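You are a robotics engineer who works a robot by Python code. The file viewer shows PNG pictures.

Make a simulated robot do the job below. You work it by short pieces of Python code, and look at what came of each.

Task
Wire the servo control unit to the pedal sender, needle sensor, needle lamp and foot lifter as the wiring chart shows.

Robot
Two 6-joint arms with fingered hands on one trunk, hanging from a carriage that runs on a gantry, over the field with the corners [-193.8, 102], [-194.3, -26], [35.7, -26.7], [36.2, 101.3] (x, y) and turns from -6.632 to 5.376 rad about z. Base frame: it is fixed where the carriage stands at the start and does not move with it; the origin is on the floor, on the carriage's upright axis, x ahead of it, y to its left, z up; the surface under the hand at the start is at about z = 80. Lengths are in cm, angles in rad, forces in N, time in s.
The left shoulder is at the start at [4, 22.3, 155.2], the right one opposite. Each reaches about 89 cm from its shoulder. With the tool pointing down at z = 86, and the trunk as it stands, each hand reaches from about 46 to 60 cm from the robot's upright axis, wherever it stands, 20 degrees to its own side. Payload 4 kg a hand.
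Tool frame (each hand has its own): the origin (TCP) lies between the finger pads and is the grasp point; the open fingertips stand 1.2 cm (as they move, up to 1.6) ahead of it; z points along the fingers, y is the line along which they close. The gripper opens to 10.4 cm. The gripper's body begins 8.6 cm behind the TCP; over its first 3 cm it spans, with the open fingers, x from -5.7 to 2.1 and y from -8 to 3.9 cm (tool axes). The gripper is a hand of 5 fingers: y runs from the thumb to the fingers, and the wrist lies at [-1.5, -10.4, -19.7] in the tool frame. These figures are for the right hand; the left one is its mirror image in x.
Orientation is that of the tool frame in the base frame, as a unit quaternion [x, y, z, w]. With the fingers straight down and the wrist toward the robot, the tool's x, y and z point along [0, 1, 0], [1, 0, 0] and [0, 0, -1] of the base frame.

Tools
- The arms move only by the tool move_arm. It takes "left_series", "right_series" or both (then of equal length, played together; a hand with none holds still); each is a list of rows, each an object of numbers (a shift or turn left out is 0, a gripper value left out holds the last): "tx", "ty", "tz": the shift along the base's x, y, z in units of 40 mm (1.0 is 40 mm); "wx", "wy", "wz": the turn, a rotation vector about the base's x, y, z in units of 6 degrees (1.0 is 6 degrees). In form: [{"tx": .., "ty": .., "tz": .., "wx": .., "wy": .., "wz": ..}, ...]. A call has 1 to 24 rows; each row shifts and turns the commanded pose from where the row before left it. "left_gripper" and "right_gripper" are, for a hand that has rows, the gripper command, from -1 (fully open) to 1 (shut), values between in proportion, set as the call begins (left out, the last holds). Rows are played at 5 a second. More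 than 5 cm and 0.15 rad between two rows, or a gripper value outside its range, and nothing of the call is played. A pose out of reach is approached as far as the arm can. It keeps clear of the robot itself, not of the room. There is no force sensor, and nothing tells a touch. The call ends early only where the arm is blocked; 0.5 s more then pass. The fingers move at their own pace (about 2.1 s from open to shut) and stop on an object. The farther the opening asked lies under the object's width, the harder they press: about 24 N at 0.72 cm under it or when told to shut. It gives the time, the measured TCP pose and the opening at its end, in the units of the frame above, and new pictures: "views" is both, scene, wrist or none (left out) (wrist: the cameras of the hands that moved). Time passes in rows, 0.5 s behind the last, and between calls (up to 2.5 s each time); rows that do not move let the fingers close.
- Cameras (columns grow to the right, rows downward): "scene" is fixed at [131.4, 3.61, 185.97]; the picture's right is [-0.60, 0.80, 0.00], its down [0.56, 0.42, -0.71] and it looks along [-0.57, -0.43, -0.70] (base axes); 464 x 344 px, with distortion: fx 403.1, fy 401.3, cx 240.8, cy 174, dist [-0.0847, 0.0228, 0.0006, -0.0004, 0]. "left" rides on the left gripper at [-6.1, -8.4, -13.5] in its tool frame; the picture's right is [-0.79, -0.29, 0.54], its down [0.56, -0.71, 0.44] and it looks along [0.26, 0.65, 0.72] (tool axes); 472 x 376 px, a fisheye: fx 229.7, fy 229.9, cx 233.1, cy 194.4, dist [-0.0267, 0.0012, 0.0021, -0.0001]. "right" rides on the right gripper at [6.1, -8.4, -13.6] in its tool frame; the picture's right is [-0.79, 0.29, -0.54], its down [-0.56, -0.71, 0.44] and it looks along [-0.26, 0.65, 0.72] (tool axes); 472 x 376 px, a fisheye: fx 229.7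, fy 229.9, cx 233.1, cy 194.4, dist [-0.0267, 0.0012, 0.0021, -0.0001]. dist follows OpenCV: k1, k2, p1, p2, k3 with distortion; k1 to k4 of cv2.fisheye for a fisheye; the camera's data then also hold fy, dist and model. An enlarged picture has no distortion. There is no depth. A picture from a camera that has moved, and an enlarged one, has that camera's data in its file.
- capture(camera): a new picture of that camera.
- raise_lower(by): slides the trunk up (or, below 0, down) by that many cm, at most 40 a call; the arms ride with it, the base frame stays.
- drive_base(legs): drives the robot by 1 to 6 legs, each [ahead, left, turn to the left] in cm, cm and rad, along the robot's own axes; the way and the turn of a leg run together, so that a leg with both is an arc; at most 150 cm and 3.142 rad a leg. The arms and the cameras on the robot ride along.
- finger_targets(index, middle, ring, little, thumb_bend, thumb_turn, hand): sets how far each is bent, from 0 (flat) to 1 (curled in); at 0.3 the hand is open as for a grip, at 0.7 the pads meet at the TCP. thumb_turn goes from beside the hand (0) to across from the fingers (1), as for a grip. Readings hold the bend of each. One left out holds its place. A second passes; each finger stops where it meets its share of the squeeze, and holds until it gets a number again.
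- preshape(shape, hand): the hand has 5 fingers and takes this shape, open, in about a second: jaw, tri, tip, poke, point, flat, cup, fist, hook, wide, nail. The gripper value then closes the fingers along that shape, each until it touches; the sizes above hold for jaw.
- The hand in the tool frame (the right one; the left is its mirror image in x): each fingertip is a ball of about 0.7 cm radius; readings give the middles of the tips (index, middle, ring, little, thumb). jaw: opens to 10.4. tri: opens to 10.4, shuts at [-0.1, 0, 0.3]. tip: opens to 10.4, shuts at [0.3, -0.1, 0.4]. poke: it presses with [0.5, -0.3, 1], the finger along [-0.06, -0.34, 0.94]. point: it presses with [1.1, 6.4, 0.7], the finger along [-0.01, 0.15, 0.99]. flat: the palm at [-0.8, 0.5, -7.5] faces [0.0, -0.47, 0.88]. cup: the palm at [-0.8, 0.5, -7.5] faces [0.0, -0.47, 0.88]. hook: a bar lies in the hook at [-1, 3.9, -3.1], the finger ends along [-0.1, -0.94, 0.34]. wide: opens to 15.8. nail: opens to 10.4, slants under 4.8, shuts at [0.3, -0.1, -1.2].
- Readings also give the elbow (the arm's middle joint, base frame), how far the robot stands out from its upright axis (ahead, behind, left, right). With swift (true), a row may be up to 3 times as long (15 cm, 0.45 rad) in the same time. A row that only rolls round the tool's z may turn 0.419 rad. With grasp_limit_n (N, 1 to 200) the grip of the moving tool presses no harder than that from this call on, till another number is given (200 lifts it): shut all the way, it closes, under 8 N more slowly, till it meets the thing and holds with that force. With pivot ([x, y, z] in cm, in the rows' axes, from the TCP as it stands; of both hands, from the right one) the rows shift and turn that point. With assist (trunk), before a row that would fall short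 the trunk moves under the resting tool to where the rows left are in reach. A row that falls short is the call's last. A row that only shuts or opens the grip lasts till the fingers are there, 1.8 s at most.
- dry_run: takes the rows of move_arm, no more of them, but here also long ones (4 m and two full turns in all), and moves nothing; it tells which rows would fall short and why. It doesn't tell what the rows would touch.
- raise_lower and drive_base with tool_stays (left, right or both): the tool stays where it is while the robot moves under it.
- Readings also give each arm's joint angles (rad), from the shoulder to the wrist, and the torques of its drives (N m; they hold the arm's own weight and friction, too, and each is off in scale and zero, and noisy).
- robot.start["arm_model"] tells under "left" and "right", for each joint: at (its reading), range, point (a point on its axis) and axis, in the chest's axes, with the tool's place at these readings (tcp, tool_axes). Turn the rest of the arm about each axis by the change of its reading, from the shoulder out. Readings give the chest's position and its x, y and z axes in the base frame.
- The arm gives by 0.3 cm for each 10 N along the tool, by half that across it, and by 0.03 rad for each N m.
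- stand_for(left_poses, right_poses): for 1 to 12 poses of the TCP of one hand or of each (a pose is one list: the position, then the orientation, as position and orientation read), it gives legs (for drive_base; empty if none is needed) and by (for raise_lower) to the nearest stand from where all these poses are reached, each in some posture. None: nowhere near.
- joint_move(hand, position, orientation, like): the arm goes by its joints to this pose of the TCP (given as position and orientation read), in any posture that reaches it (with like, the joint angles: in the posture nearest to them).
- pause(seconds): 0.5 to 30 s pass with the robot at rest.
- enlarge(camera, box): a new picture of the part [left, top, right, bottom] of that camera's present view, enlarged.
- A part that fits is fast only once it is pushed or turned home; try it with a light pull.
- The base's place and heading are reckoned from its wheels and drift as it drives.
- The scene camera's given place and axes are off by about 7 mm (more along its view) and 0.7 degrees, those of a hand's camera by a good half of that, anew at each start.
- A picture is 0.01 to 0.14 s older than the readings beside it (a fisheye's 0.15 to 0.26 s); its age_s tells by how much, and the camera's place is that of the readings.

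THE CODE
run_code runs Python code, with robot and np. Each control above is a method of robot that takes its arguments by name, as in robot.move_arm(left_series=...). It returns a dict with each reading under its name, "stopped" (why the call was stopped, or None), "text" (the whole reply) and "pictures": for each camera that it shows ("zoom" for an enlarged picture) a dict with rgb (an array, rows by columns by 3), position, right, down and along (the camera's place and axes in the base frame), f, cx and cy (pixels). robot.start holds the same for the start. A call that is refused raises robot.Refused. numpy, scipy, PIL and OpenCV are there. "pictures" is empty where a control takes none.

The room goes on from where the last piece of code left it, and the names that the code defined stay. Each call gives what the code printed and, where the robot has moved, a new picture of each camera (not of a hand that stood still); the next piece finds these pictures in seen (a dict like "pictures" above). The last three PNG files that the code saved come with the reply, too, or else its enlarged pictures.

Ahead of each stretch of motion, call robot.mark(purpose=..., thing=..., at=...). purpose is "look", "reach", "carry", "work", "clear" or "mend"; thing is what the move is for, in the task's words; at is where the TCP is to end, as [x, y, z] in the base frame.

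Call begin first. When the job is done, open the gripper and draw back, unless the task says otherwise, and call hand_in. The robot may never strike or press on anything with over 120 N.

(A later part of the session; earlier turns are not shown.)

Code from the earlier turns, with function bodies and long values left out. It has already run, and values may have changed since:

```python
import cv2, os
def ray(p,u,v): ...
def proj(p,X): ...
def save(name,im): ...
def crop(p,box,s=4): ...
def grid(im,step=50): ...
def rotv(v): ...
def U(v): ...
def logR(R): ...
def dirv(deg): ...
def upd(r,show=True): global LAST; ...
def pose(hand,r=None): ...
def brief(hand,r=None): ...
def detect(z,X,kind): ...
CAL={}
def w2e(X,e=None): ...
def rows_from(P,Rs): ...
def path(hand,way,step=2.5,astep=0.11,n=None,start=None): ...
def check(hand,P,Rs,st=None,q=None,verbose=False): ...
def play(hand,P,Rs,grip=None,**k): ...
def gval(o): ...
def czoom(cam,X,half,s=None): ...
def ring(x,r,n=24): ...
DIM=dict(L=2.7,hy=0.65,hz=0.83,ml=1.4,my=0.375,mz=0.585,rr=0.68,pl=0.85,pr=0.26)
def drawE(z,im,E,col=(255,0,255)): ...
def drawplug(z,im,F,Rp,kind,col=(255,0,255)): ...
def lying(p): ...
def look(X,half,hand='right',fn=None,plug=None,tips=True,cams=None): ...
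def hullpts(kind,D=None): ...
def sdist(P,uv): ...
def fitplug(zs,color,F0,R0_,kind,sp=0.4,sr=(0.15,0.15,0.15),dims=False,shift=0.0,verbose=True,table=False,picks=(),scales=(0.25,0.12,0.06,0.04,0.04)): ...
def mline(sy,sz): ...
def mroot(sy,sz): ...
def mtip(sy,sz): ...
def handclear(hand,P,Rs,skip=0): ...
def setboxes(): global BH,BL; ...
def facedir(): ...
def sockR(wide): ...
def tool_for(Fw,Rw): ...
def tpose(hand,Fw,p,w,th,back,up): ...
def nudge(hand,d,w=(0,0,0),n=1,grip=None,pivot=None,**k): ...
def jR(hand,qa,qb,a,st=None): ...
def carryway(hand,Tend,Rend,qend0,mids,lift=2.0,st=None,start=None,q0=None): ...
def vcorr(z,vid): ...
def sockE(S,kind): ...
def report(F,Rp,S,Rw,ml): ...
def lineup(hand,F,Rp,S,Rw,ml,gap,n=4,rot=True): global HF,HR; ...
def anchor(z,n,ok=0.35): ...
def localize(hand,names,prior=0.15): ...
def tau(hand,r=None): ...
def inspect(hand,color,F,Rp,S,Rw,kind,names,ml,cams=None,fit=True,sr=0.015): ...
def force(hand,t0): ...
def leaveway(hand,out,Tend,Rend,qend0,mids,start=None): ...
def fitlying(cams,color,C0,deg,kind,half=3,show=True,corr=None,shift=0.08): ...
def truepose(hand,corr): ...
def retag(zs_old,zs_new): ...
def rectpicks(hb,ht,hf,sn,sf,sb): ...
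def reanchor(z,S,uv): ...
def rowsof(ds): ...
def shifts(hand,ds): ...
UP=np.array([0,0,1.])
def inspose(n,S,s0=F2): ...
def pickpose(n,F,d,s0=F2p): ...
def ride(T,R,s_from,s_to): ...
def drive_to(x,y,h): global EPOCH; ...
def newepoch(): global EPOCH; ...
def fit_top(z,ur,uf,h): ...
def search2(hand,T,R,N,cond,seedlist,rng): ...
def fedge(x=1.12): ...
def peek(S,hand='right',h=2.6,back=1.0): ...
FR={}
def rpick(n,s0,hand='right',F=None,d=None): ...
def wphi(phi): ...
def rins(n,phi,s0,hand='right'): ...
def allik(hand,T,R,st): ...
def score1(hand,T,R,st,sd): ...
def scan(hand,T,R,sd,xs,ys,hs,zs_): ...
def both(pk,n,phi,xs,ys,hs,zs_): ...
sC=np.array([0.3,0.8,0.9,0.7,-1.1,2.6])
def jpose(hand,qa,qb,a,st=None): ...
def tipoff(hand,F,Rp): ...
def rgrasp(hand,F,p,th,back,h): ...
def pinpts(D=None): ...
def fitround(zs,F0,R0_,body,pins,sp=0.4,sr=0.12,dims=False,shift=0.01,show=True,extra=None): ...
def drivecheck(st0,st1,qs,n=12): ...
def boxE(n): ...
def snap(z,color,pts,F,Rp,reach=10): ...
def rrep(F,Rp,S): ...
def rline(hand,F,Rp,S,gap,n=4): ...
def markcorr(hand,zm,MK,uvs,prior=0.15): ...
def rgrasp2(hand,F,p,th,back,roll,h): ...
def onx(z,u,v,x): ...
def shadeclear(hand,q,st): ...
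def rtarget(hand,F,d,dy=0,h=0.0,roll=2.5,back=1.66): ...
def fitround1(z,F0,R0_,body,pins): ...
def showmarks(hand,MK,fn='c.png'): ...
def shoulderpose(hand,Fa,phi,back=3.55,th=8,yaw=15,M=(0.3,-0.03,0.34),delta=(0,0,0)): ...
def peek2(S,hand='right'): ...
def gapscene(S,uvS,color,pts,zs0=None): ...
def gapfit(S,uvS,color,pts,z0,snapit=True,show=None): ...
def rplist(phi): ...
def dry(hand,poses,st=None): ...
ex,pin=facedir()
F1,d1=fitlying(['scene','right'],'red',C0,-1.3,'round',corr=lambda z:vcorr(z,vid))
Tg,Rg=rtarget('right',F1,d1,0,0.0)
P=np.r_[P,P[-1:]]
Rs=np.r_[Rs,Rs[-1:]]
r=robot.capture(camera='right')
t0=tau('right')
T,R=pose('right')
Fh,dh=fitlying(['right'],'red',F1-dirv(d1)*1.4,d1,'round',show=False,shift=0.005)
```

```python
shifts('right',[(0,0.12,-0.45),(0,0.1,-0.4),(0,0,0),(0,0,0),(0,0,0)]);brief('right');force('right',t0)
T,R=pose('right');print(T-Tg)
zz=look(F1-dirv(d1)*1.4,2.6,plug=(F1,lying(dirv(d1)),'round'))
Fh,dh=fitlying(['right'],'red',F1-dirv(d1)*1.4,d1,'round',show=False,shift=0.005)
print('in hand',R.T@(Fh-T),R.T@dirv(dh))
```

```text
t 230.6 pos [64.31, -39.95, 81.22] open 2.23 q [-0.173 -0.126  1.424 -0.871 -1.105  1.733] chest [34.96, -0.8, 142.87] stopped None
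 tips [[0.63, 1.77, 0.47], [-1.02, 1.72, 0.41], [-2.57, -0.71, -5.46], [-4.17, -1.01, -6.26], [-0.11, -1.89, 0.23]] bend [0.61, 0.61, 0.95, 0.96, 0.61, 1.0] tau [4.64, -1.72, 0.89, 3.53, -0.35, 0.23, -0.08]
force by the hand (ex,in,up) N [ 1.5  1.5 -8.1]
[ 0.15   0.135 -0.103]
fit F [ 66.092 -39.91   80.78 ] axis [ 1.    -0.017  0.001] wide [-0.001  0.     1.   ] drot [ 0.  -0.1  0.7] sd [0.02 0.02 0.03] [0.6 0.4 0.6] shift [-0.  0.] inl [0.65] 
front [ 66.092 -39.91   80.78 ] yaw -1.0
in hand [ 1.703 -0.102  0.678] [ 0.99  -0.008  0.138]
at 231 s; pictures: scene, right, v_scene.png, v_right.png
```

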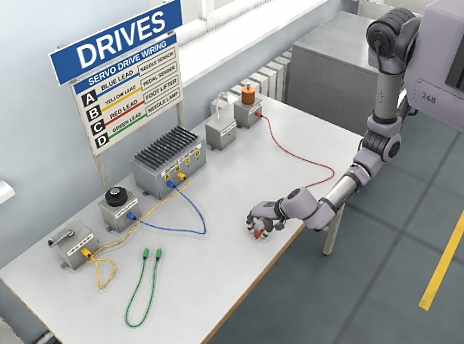

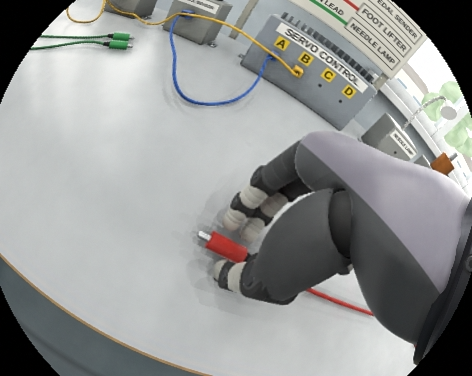

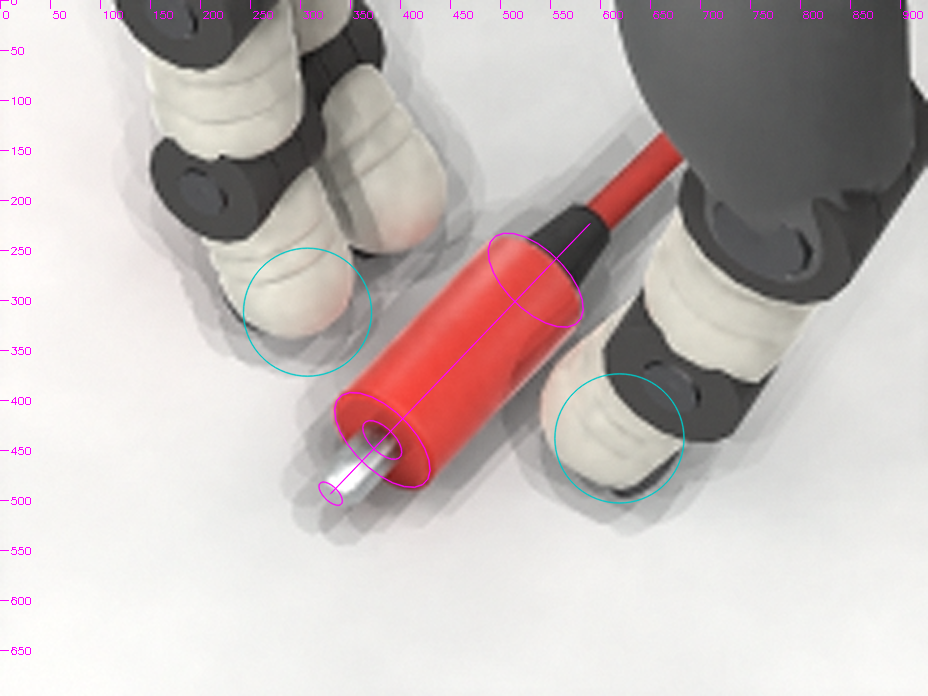

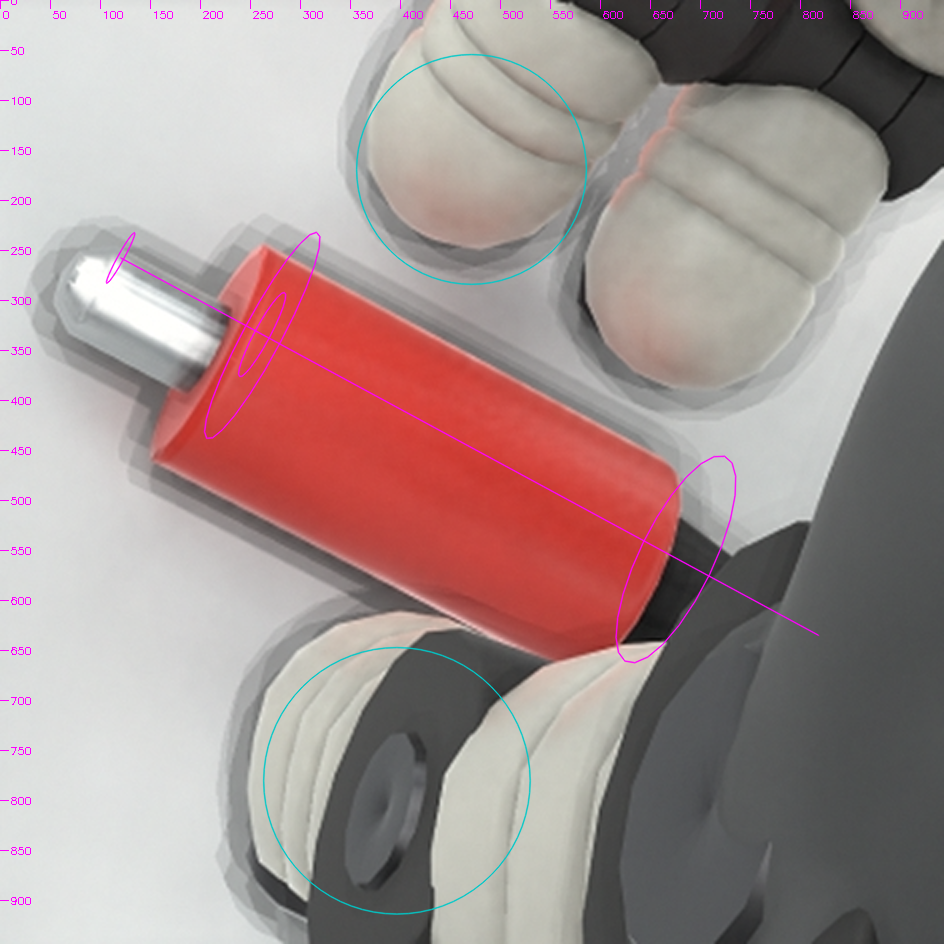

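```python
shifts('right',[(0.24,0,0.02)])
upd(robot.move_arm(right_series=[{}],right_gripper=1.0,grasp_limit_n=8))
upd(robot.pause(seconds=0.5))
brief('right');force('right',t0)
T,R=pose('right')
zz=look(F1-dirv(d1)*1.4,2.6,plug=(F1,lying(dirv(d1)),'round'))
Fh,dh=fitlying(['right'],'red',F1-dirv(d1)*1.4,d1,'round',show=False,shift=0.005)
print('in hand',R.T@(Fh-T),R.T@dirv(dh))
```

```text
t 232.5 pos [64.55, -39.92, 81.3] open 0.78 q [-0.166 -0.126  1.419 -0.869 -1.107  1.733] chest [35.1, -0.73, 142.75] stopped None
 tips [[0.69, 0.94, 0.38], [-0.95, 1.02, 0.39], [-2.61, -0.64, -5.65], [-4.17, -1.01, -6.26], [-0.13, -1.6, 0.29]] bend [0.69, 0.68, 0.95, 0.96, 0.66, 1.0] tau [4.14, -1.63, 0.91, 3.51, -0.33, -0.28, -0.17]
force by the hand (ex,in,up) N [-0.   1.2 -7. ]
fit F [ 65.997 -39.067  80.795] axis [ 0.902  0.431 -0.   ] wide [0. 0. 1.] drot [-0.   0.  27.2] sd [0.03 0.03 0.03] [0.6 0.4 1. ] shift [ 0. -0.] inl [0.23] 
front [ 65.997 -39.067  80.795] yaw 25.5
in hand [ 1.343 -0.909  0.667] [ 0.884 -0.455  0.109]
at 232 s; pictures: scene, right, v_scene.png, v_right.png
```

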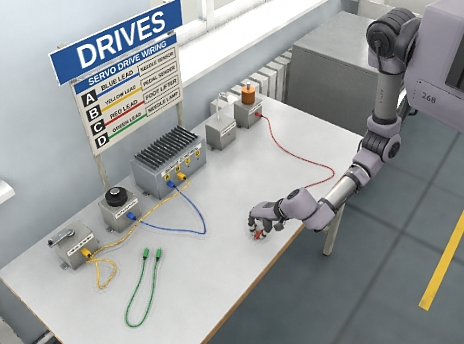

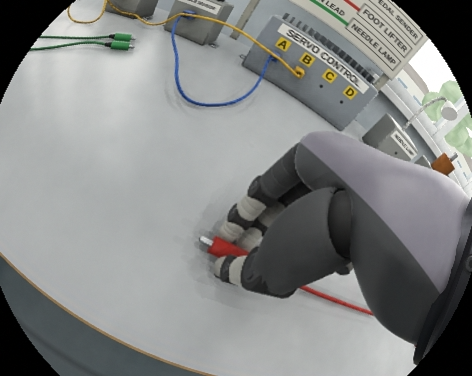

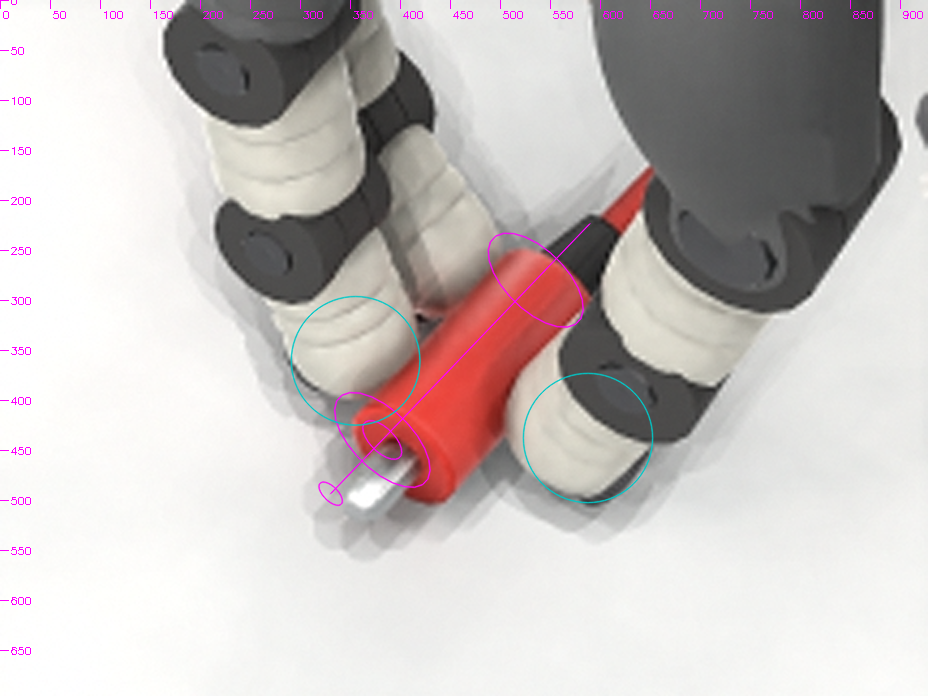

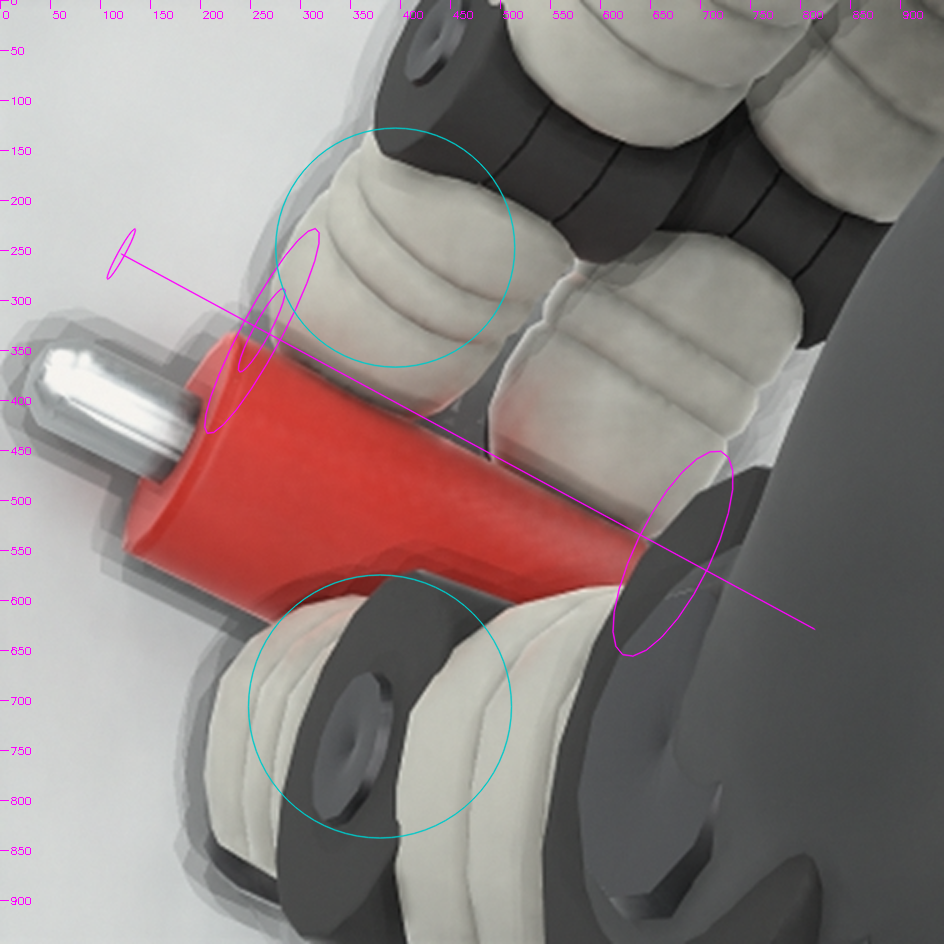

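```python
Sc=w2e(CAL['L']['C']);PHI=42
HF=np.array([1.55,-0.15,0.7]);a_=U([0.987,0.03,0.15]);z_=U(np.array([0,0,-1.])-a_*(-a_[2]));HR=np.c_[a_,np.cross(z_,a_),z_]
Te,Re=tool_for(Sc-(0.92+3.4)*pin,sockR(-wphi(PHI)))
robot.mark(purpose='carry',thing='second red plug to socket C',at=(Te+4.3*pin).round(1).tolist())
shifts('right',[(0,0,0.6),(0,0,0.8),(0,0,0.8)])
brief('right');T,R=pose('right')
zz=look(T+R@HF-dirv(d1)*1.4,2.6,plug=(T+R@HF,R@HR,'round'))
way=carryway('right',Te,Re,sC,[(0.45,(61.5,-53,88.0))],lift=1.2)
P,Rs=path('right',way,step=3.2,astep=0.125);check('right',P,Rs)
print([(p.round(1).tolist(),h[:2]) for p,h in zip(P,handclear('right',P,Rs))])
r=robot.dry_run(right_series=rows_from(P,Rs));print(r['text'][:300])
```

```text
t 233.7 pos [64.39, -39.75, 83.06] open 0.6 q [-0.183 -0.14   1.499 -0.862 -1.147  1.681] chest [35.08, -0.74, 142.74] stopped None
 tips [[0.69, 0.94, 0.38], [-0.95, 1.02, 0.39], [-2.74, -0.6, -6.54], [-4.21, -0.81, -7.01], [-0.1, -1.39, 0.28]] bend [0.68, 0.68, 1.0, 1.0, 0.67, 1.0] tau [6.99, -1.41, 0.81, 5.72, -1.49, 0.13, -0.04]
rows 17 margin 0.13 sv 8.4 clear 7.8 ctl max dq 0.15 end q [-0.137  0.758  1.334  0.688 -1.14   2.868]
[([64.4, -39.8, 83.1], (4.9, 'table')), ([64.4, -39.8, 84.5], (6.3, 'table')), ([64.3, -40.3, 85.3], (6.9, 'table')), ([64.0, -41.5, 86.0], (7.5, 'table')), ([63.6, -43.4, 86.7], (7.9, 'table')), ([63.1, -45.9, 87.3], (8.2, 'table')), ([62.5, -48.7, 87.7], (8.3, 'table')), ([61.8, -51.5, 88.0], (8.2, 'table')), ([61.3, -53.8, 88.0], (8.0, 'table')), ([60.8, -56.0, 88.0], (7.8, 'table')), ([60.3, -58.2, 87.9], (7.5, 'table')), ([59.7, -60.3, 87.8], (7.3, 'table')), ([59.2, -62.3, 87.6], (6.9, 'table')), ([58.7, -64.2, 87.3], (6.5, 'table')), ([58.3, -65.9, 86.9], (6.0, 'table')), ([57.9, -67.5, 86.5], (5.5, 'table')),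 ([57.5, -68.8, 86.1], (5.0, 'table')), ([57.2, -70.0, 85.6], (4.5, 'table'))]
every row is in reach
right fingertips at the last pose, as now bent (base frame): [[56.7, -70.8, 84.9], [56.8, -69.3, 84.6], [53.6, -66.5, 90.6], [53.6, -64.9, 90.9], [58.4, -70.1, 86.4]]
at 234 s; pictures: scene, right, v_scene.png, v_right.png
```

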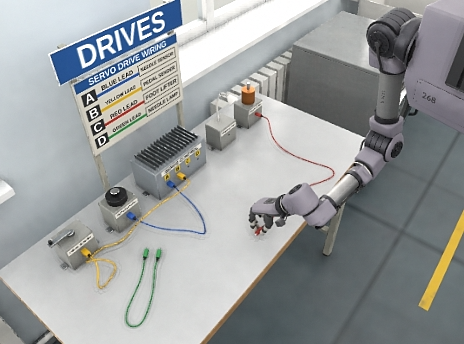

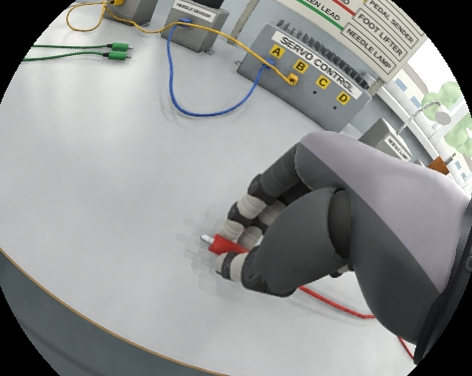

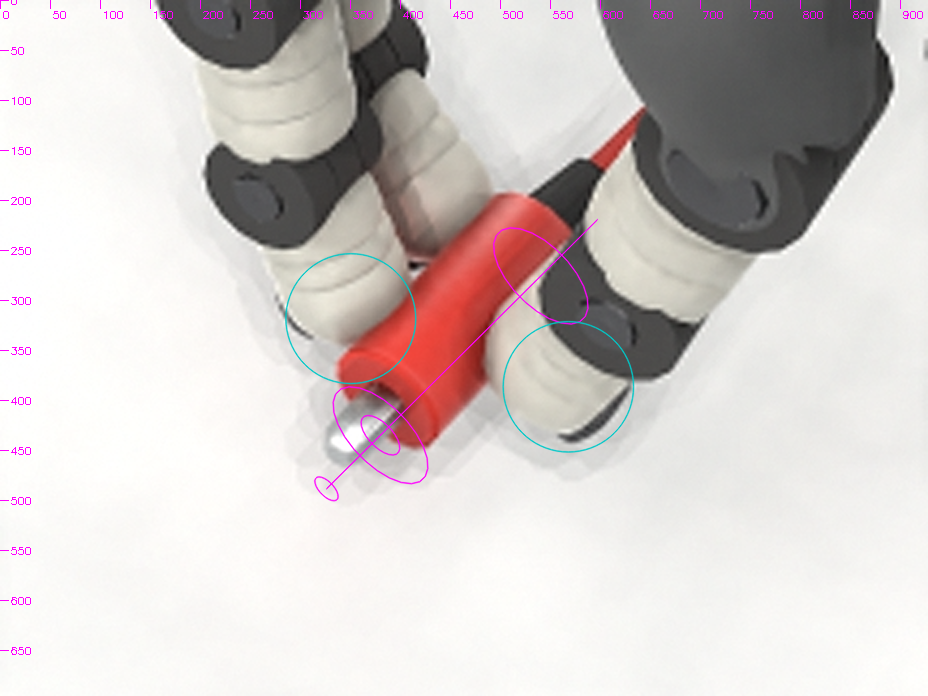

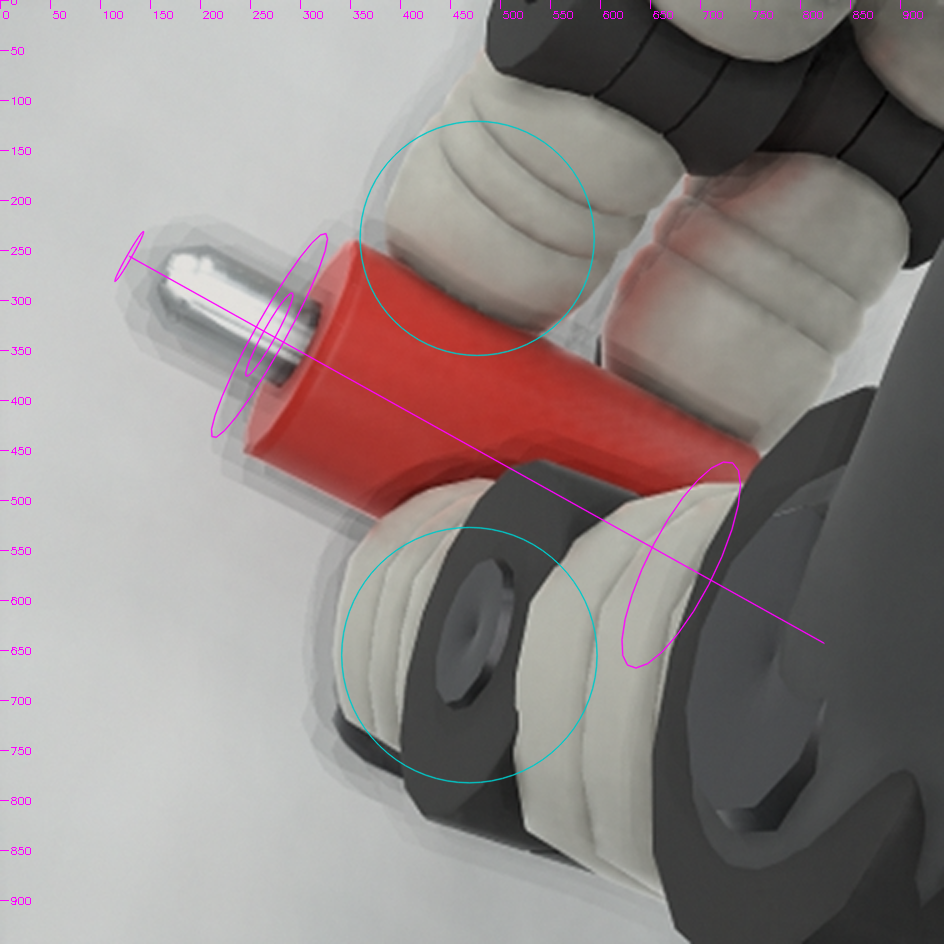

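```python
P=np.r_[P,P[-1:],P[-1:]];Rs=np.r_[Rs,Rs[-1:],Rs[-1:]]
play('right',P,Rs);brief('right');t0=tau('right')
T,R=pose('right');print(T-Te,np.degrees(logR(R@Re.T)))
Fp=T+R@HF
zs=[czoom('scene',Fp+0.6*pin,3.2,2),czoom('right',Fp+0.6*pin,3.2,2)]
for z,fn in zip(zs,'ab'):
    im=z['rgb'].copy();drawplug(z,im,Fp,R@HR,'round');drawE(z,im,sockE(Sc,'round'),(0,255,0));save(fn+'.png',grid(im))
corr,xx=localize('right',['C','D','lA','lB','lC','lD'])
```

```text
t 238.4 pos [57.0, -70.07, 85.71] open 0.59 q [-0.127  0.756  1.326  0.684 -1.15   2.864] chest [35.07, -0.73, 142.75] stopped None
 tips [[0.69, 0.94, 0.38], [-0.95, 1.02, 0.39], [-2.76, -0.51, -6.62], [-4.27, -0.79, -7.09], [-0.1, -1.39, 0.28]] bend [0.69, 0.68, 1.0, 1.0, 0.67, 1.0] tau [7.23, 9.11, 0.8, 3.88, -1.01, 0.17, -0.08]
[-0.171 -0.076  0.067] [ 0.091  0.468 -0.036]
localize [-0.32 -0.17 -0.15] [ 0.18 -0.13 -0.23] {'D': 0.37, 'lA': 0.02, 'lB': 0.05, 'lC': 0.06, 'lD': 0.06}
at 238 s; pictures: scene, right, a.png, b.png, m.png
```

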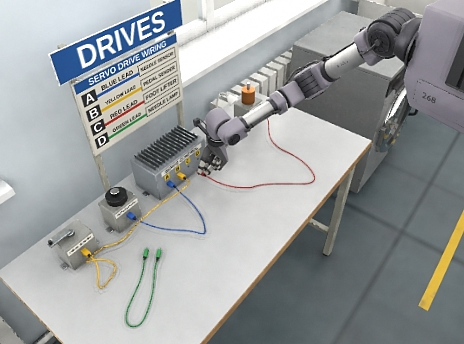

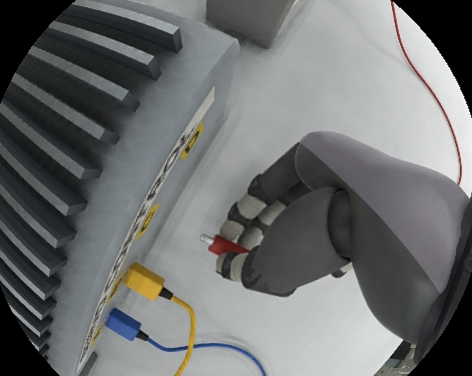

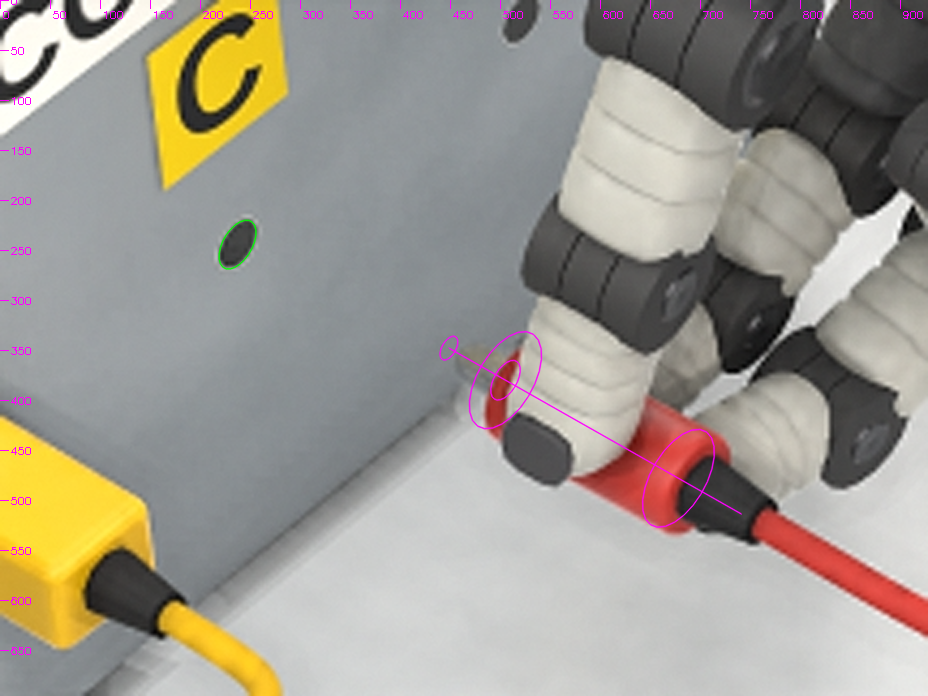

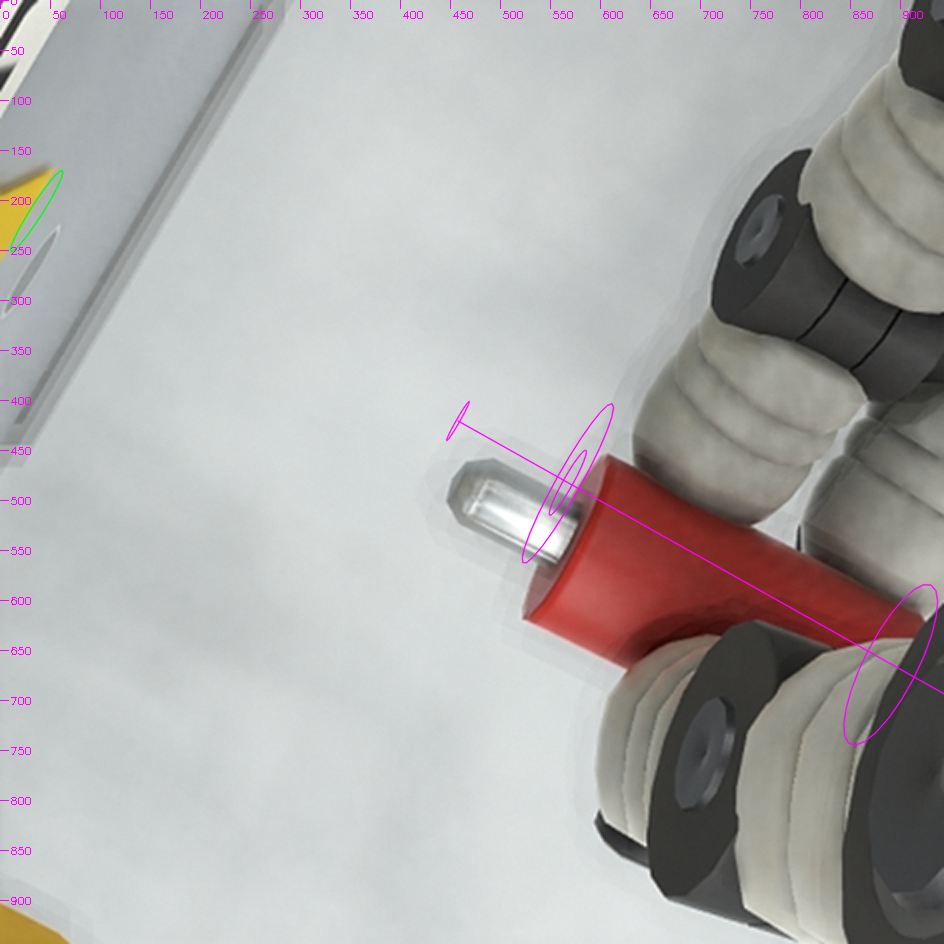

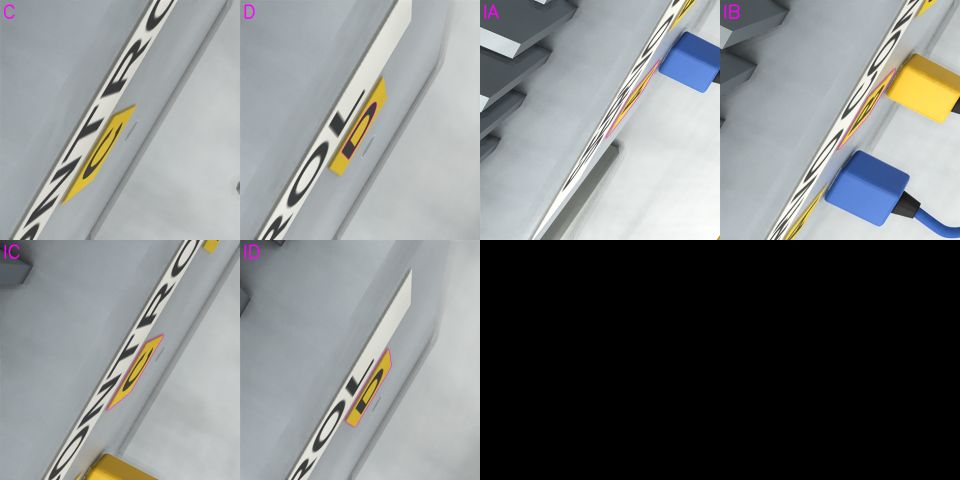

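```python
corr,xx=localize('right',['lA','lB','lC','lD'])
zh=corr(zs[1]);print(proj(zh,Sc));zh=reanchor(zh,Sc,(31,272))
b=detect(zs[0],Sc,'dark');print(b[1],proj(zs[0],Sc));zsc=reanchor(zs[0],Sc,b[1])
T,R=pose('right');Fp=T+R@HF;Rp=R@HR
bs=snap(zsc,'red',[(487,410),(497,378),(512,357),(590,488),(630,511),(665,530),(660,406),(700,428)],Fp,Rp,reach=7)
bh=snap(zh,'red',[(625,464),(790,545),(850,580),(905,610),(545,629),(580,648),(615,666)],Fp,Rp,reach=8)+[(608,456),(524,617)]
ph=[(500,464),(540,484),(448,495),(458,472),(455,515),(490,534),(530,555)]
F,Rp=fitround([zsc,zh],Fp,Rp,[bs,bh],[[],ph],extra=sockE(Sc,'round'))
rrep(F,Rp,Sc);Tt,Rt=truepose('right',corr);print('in hand',Rt.T@(F-Tt),Rt.T@Rp[:,0])
```

```text
localize [-0.39 -0.19 -0.08] [ 0.02  0.04 -0.11] {'lA': 0.03, 'lB': 0.06, 'lC': 0.03, 'lD': 0.02}
[[ 29.932 274.143]]
[237.399 243.362] [[237.073 244.128]]
F [ 57.447 -71.66   85.242] axis [ 0.044 -0.998 -0.045] sd [0.02 0.01 0.04] [1.1 0.7] res [-3 -2  0 -2  0  1  2  0  0  0  0  0  1  0  0  1  3 -1 -1 -1  0  1 -2 -2] 
tip-socket (ex,in,up) [-0.12 -3.37 -0.23] axis deg (ex,up) [ 2.9 -2.6]
true-read [-0.16 -0.24 -0.14] [-0.03 -0.08 -0.21]
in hand [ 1.241 -0.209  0.849] [0.976 0.018 0.219]
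at 238 s; pictures: m.png, f0.png, f1.png
```

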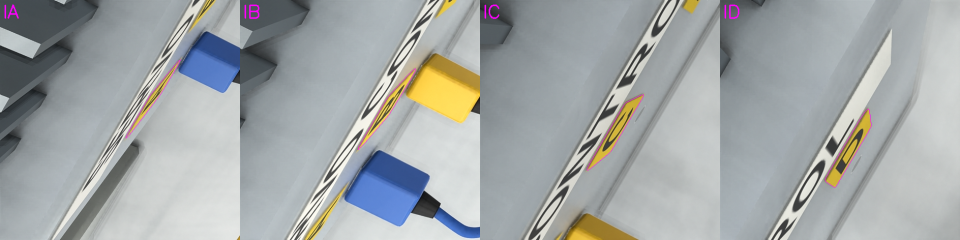

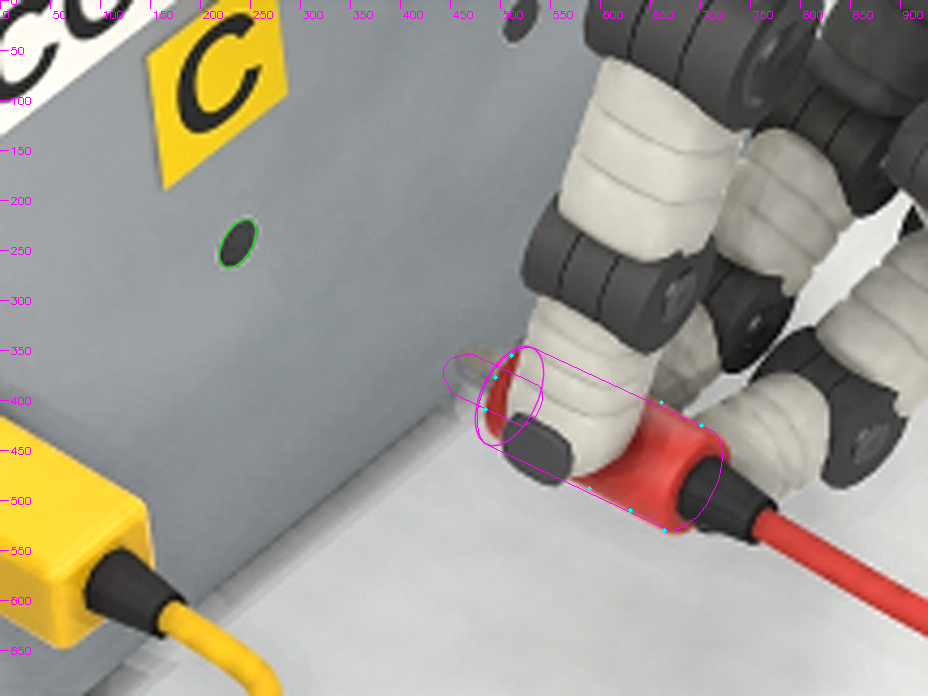

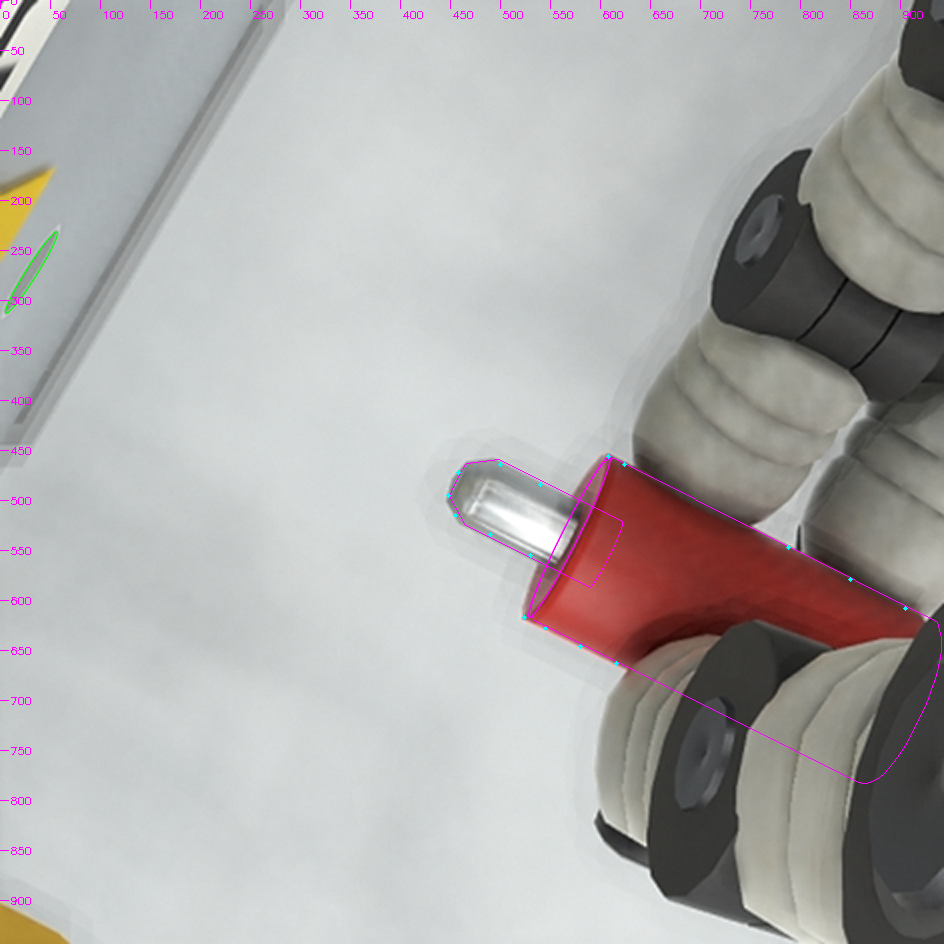

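```python
SB=w2e(CAL['L']['B']);zy0=czoom('right',SB-3.3*pin,1.6);zy=corr(zy0);zy['position']=zh['position'];save('a.png',grid(np.asarray(crop(zy,[0,0,zy['rgb'].shape[1],zy['rgb'].shape[0]],2)['rgb'])))
zy=crop(zy,[0,0,zy['rgb'].shape[1],zy['rgb'].shape[0]],2)
z=czoom('scene',F-0.8*pin,1.9,2);save('b.png',grid(z['rgb']));zsc2=z;zsc2['position']=zsc['position']
```

```text
at 238 s; pictures: a.png, b.png
```

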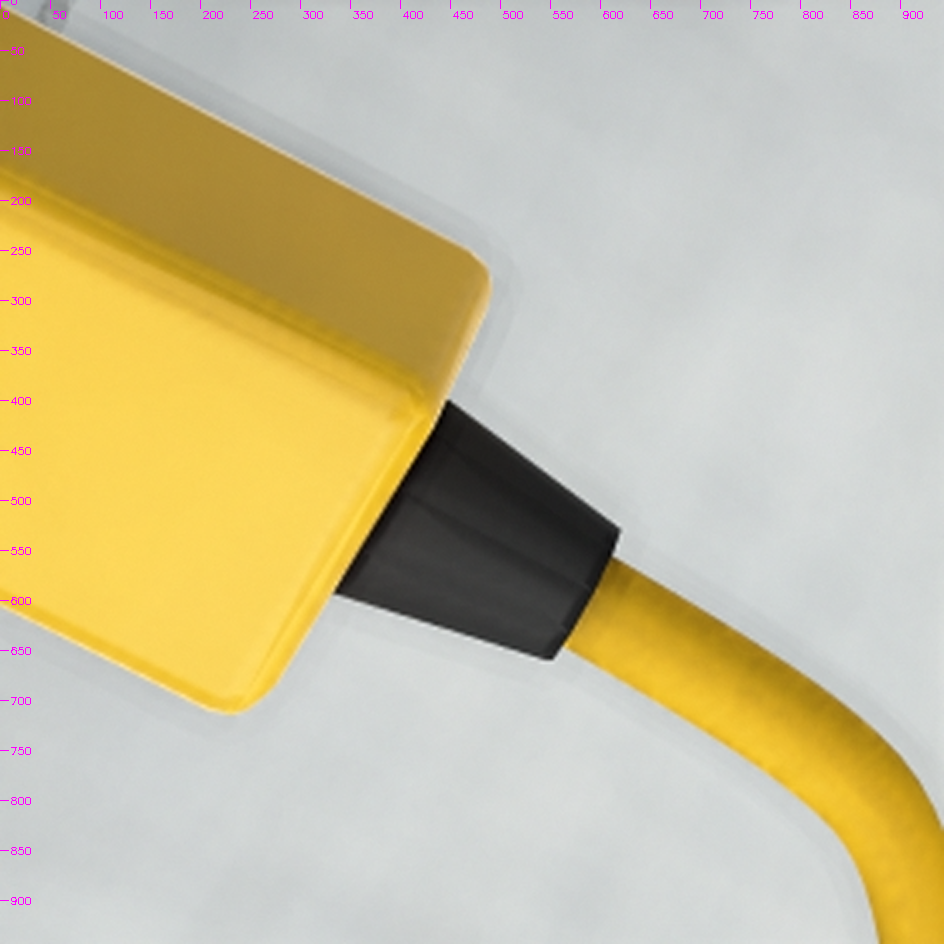

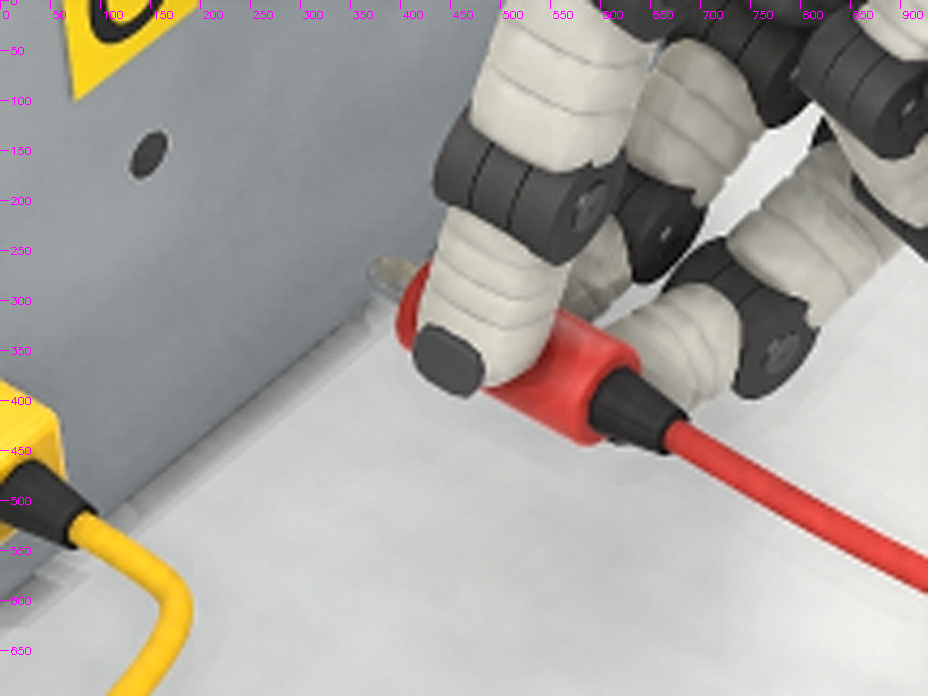

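```python
def tri2(rays):
    A_=sum(np.eye(3)-np.outer(d,d) for o,d in rays);b_=sum((np.eye(3)-np.outer(d,d))@o for o,d in rays);X=np.linalg.solve(A_,b_)
    return X,[round(float(np.linalg.norm((X-o)-d*((X-o)@d))),3) for o,d in rays]
YB,e_=tri2([ray(zy,586,594.5),ray(zsc2,84.5,530)]);print(YB,e_,(YB-SB)@np.c_[ex,pin,UP])
def fitround2(zs,F0,R0_,body,pins,boots,sp=0.4,sr=0.12,shift=0.03,show=True,extra=None,BL_=3.82):
    F0=np.array(F0,float);ppc=[z['f']/((F0-z['position'])@z['along']) for z in zs];H=hullpts('round')
    def un(x):return F0+x[:3],R0_@rotv([0,x[3],x[4]])
    def res(x):
        F,Rp=un(x);o=[]
        for j,z in enumerate(zs):
            sg=max(0.012,2.0/ppc[j]);sh=x[6+2*j:8+2*j]*ppc[j]
            for P,M in((body[j],H),(pins[j],pinpts(DIM))):
                if len(P):o.append((sdist(np.array(P,float),proj(z,M@Rp.T+F)+sh)-0.5)/ppc[j]/sg)
            if boots[j] is not None:o.append((proj(z,F-Rp[:,0]*(BL_+x[5]))[0]+sh-boots[j])/ppc[j]/sg)
        return np.concatenate(o+[x[:3]/sp,x[3:5]/sr,x[5:6]/0.06,x[6:]/shift])
    x=np.zeros(6+2*len(zs))
    for it in range(12):
        r0=res(x);w=1/np.sqrt(np.sqrt(1+(r0/2)**2)) if it>3 else np.ones(len(r0));J=np.array([(res(x+2e-3*e)-res(x-2e-3*e))/4e-3 for e in np.eye(len(x))]).T*w[:,None]
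        x=x-np.linalg.solve(J.T@J,J.T@(r0*w))
    F,Rp=un(x);sd=np.sqrt(np.diag(np.linalg.inv(J.T@J)))
    print('F',F,'axis',Rp[:,0],'sd',sd[:3].round(2),np.degrees(sd[3:5]).round(1),'res',res(x)[:-len(x)].round(0).astype(int),'boot %.2f'%(BL_+x[5]),'shift',x[6:].round(2))
    if show:
        for j,z in enumerate(zs):
            im=z['rgb'].copy()
            for M in(H,pinpts(DIM)):cv2.polylines(im,[cv2.convexHull(np.round(proj(z,M@Rp.T+F)).astype(np.int32))],True,(255,0,255),1)
            drawE(z,im,np.array(ring(0,DIM['rr']))@Rp.T+F,(255,0,255))
            for p in list(body[j])+list(pins[j])+([boots[j]] if boots[j] is not None else []):cv2.circle(im,(int(p[0]),int(p[1])),2,(0,255,255),-1)
            if extra is not None:drawE(z,im,extra,(0,255,0))
            save('f%d.png'%j,grid(im))
    return F,Rp
bs=snap(zsc2,'red',[(397,320),(405,292),(422,268),(405,345),(500,398),(540,421),(575,440),(570,316),(610,338),(632,352)],F,Rp,reach=7)
F,Rp=fitround2([zsc2,zh],F,Rp,[bs,bh],[[(395,257),(368,272),(380,292)],ph],[(677.5,434.5),None],extra=sockE(Sc,'round'))
rrep(F,Rp,Sc);print('in hand',Rt.T@(F-Tt),Rt.T@Rp[:,0])
```

```text
[ 62.851 -72.201  85.391] [0.018, 0.018] [ 0.051 -3.795 -0.039]
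F [ 57.392 -71.646  85.355] axis [ 0.025 -0.999  0.029] sd [0.03 0.03 0.04] [0.4 0.4] res [ 0  0  0  0  0  0  0  1  0  0 -2 -2 -1  0  0  0  0  0  0  0  0  0  1  2 -1 -1 -1 -1  1 -2 -2] boot 3.85 shift [ 0.07 -0.01 -0.06  0.01]
tip-socket (ex,in,up) [-0.19 -3.38 -0.05] axis deg (ex,up) [1.8 1.7]
in hand [ 1.247 -0.242  0.727] [ 0.988 -0.017  0.151]
at 238 s; pictures: f0.png, f1.png
```

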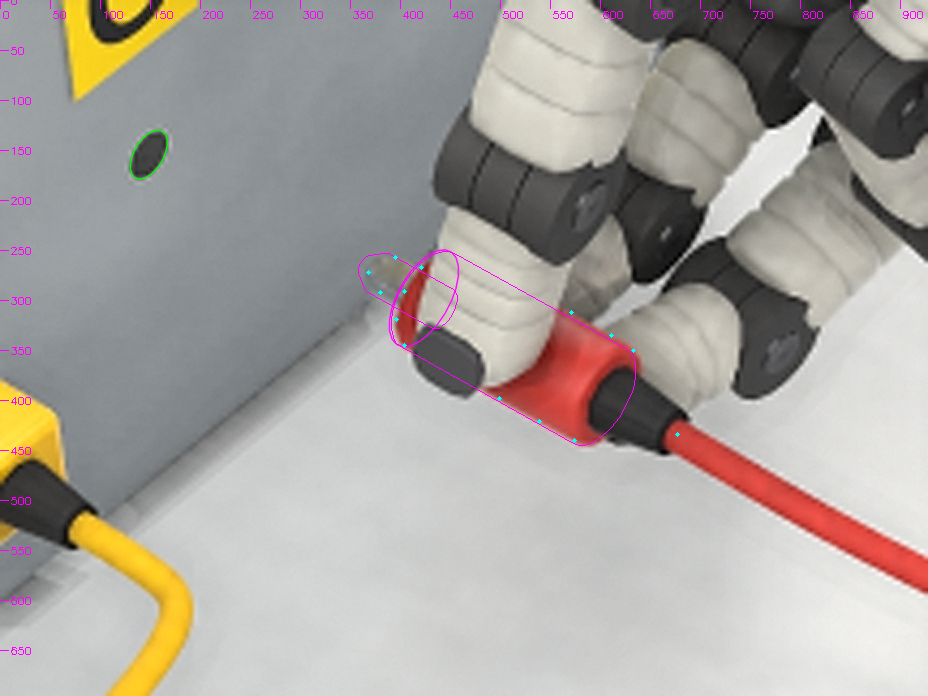

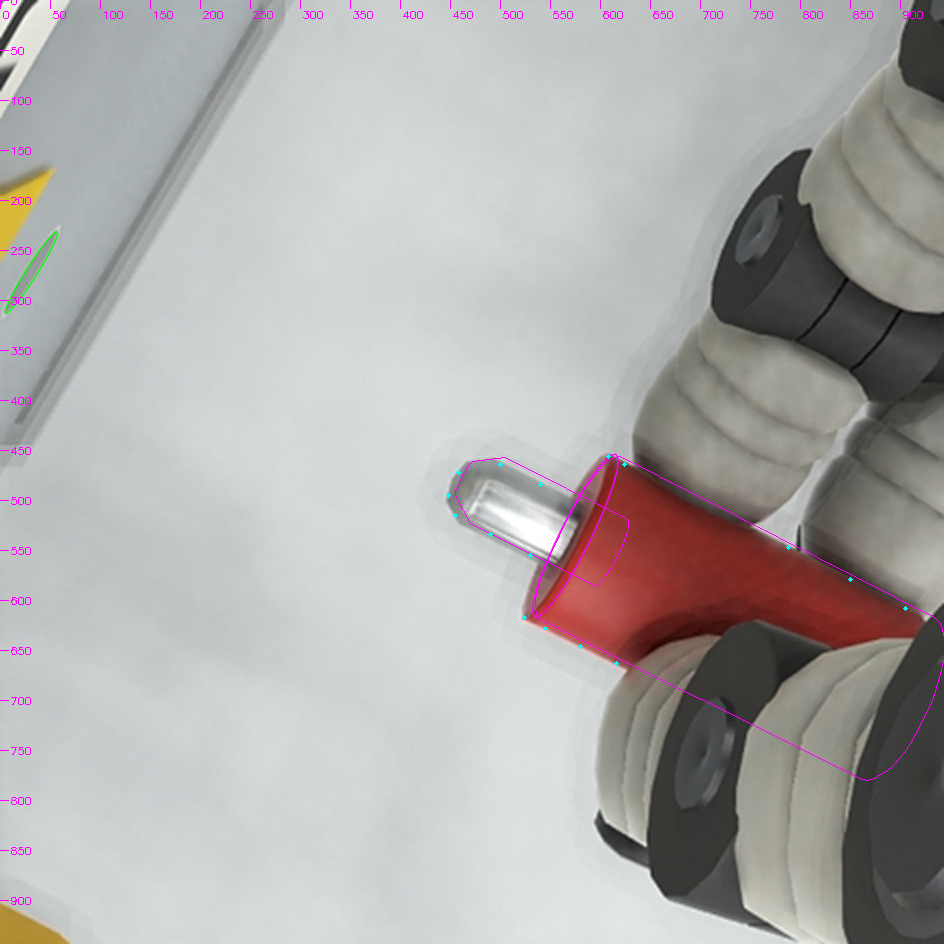

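```python
F,Rp=rline('right',F,Rp,Sc,0.3,n=5);upd(robot.pause(seconds=0.5));brief('right');t0=tau('right')
zs=[czoom('scene',Sc-2.2*pin,2.6,2),czoom('right',Sc-2.2*pin+2.2*ex,3.8,2)]
for z,fn in zip(zs,'ab'):
    im=z['rgb'].copy();drawE(z,im,sockE(Sc,'round'),(0,255,0));u=proj(z,YB)[0];print(u,proj(z,Sc));cv2.drawMarker(im,(int(u[0]),int(u[1])),(255,0,0),0,10,1);save(fn+'.png',grid(im))
```

```text
t 240.4 pos [57.36, -73.17, 85.93] open 0.83 q [-0.003  0.764  1.154  0.742 -1.155  2.758] chest [35.08, -0.73, 142.75] stopped None
 tips [[0.5, 0.81, 0.27], [-1.03, 1.01, 0.22], [-2.76, -0.51, -6.62], [-4.3, -0.66, -7.11], [-0.1, -1.39, 0.28]] bend [0.7, 0.69, 1.0, 1.0, 0.65, 1.0] tau [8.4, 9.49, 0.98, 3.71, -1.08, 0.1, -0.07]
[260.426 650.495] [[326.073 275.128]]
[490.251 763.574] [[401.1    93.993]]
at 240 s; pictures: scene, right, a.png, b.png
```

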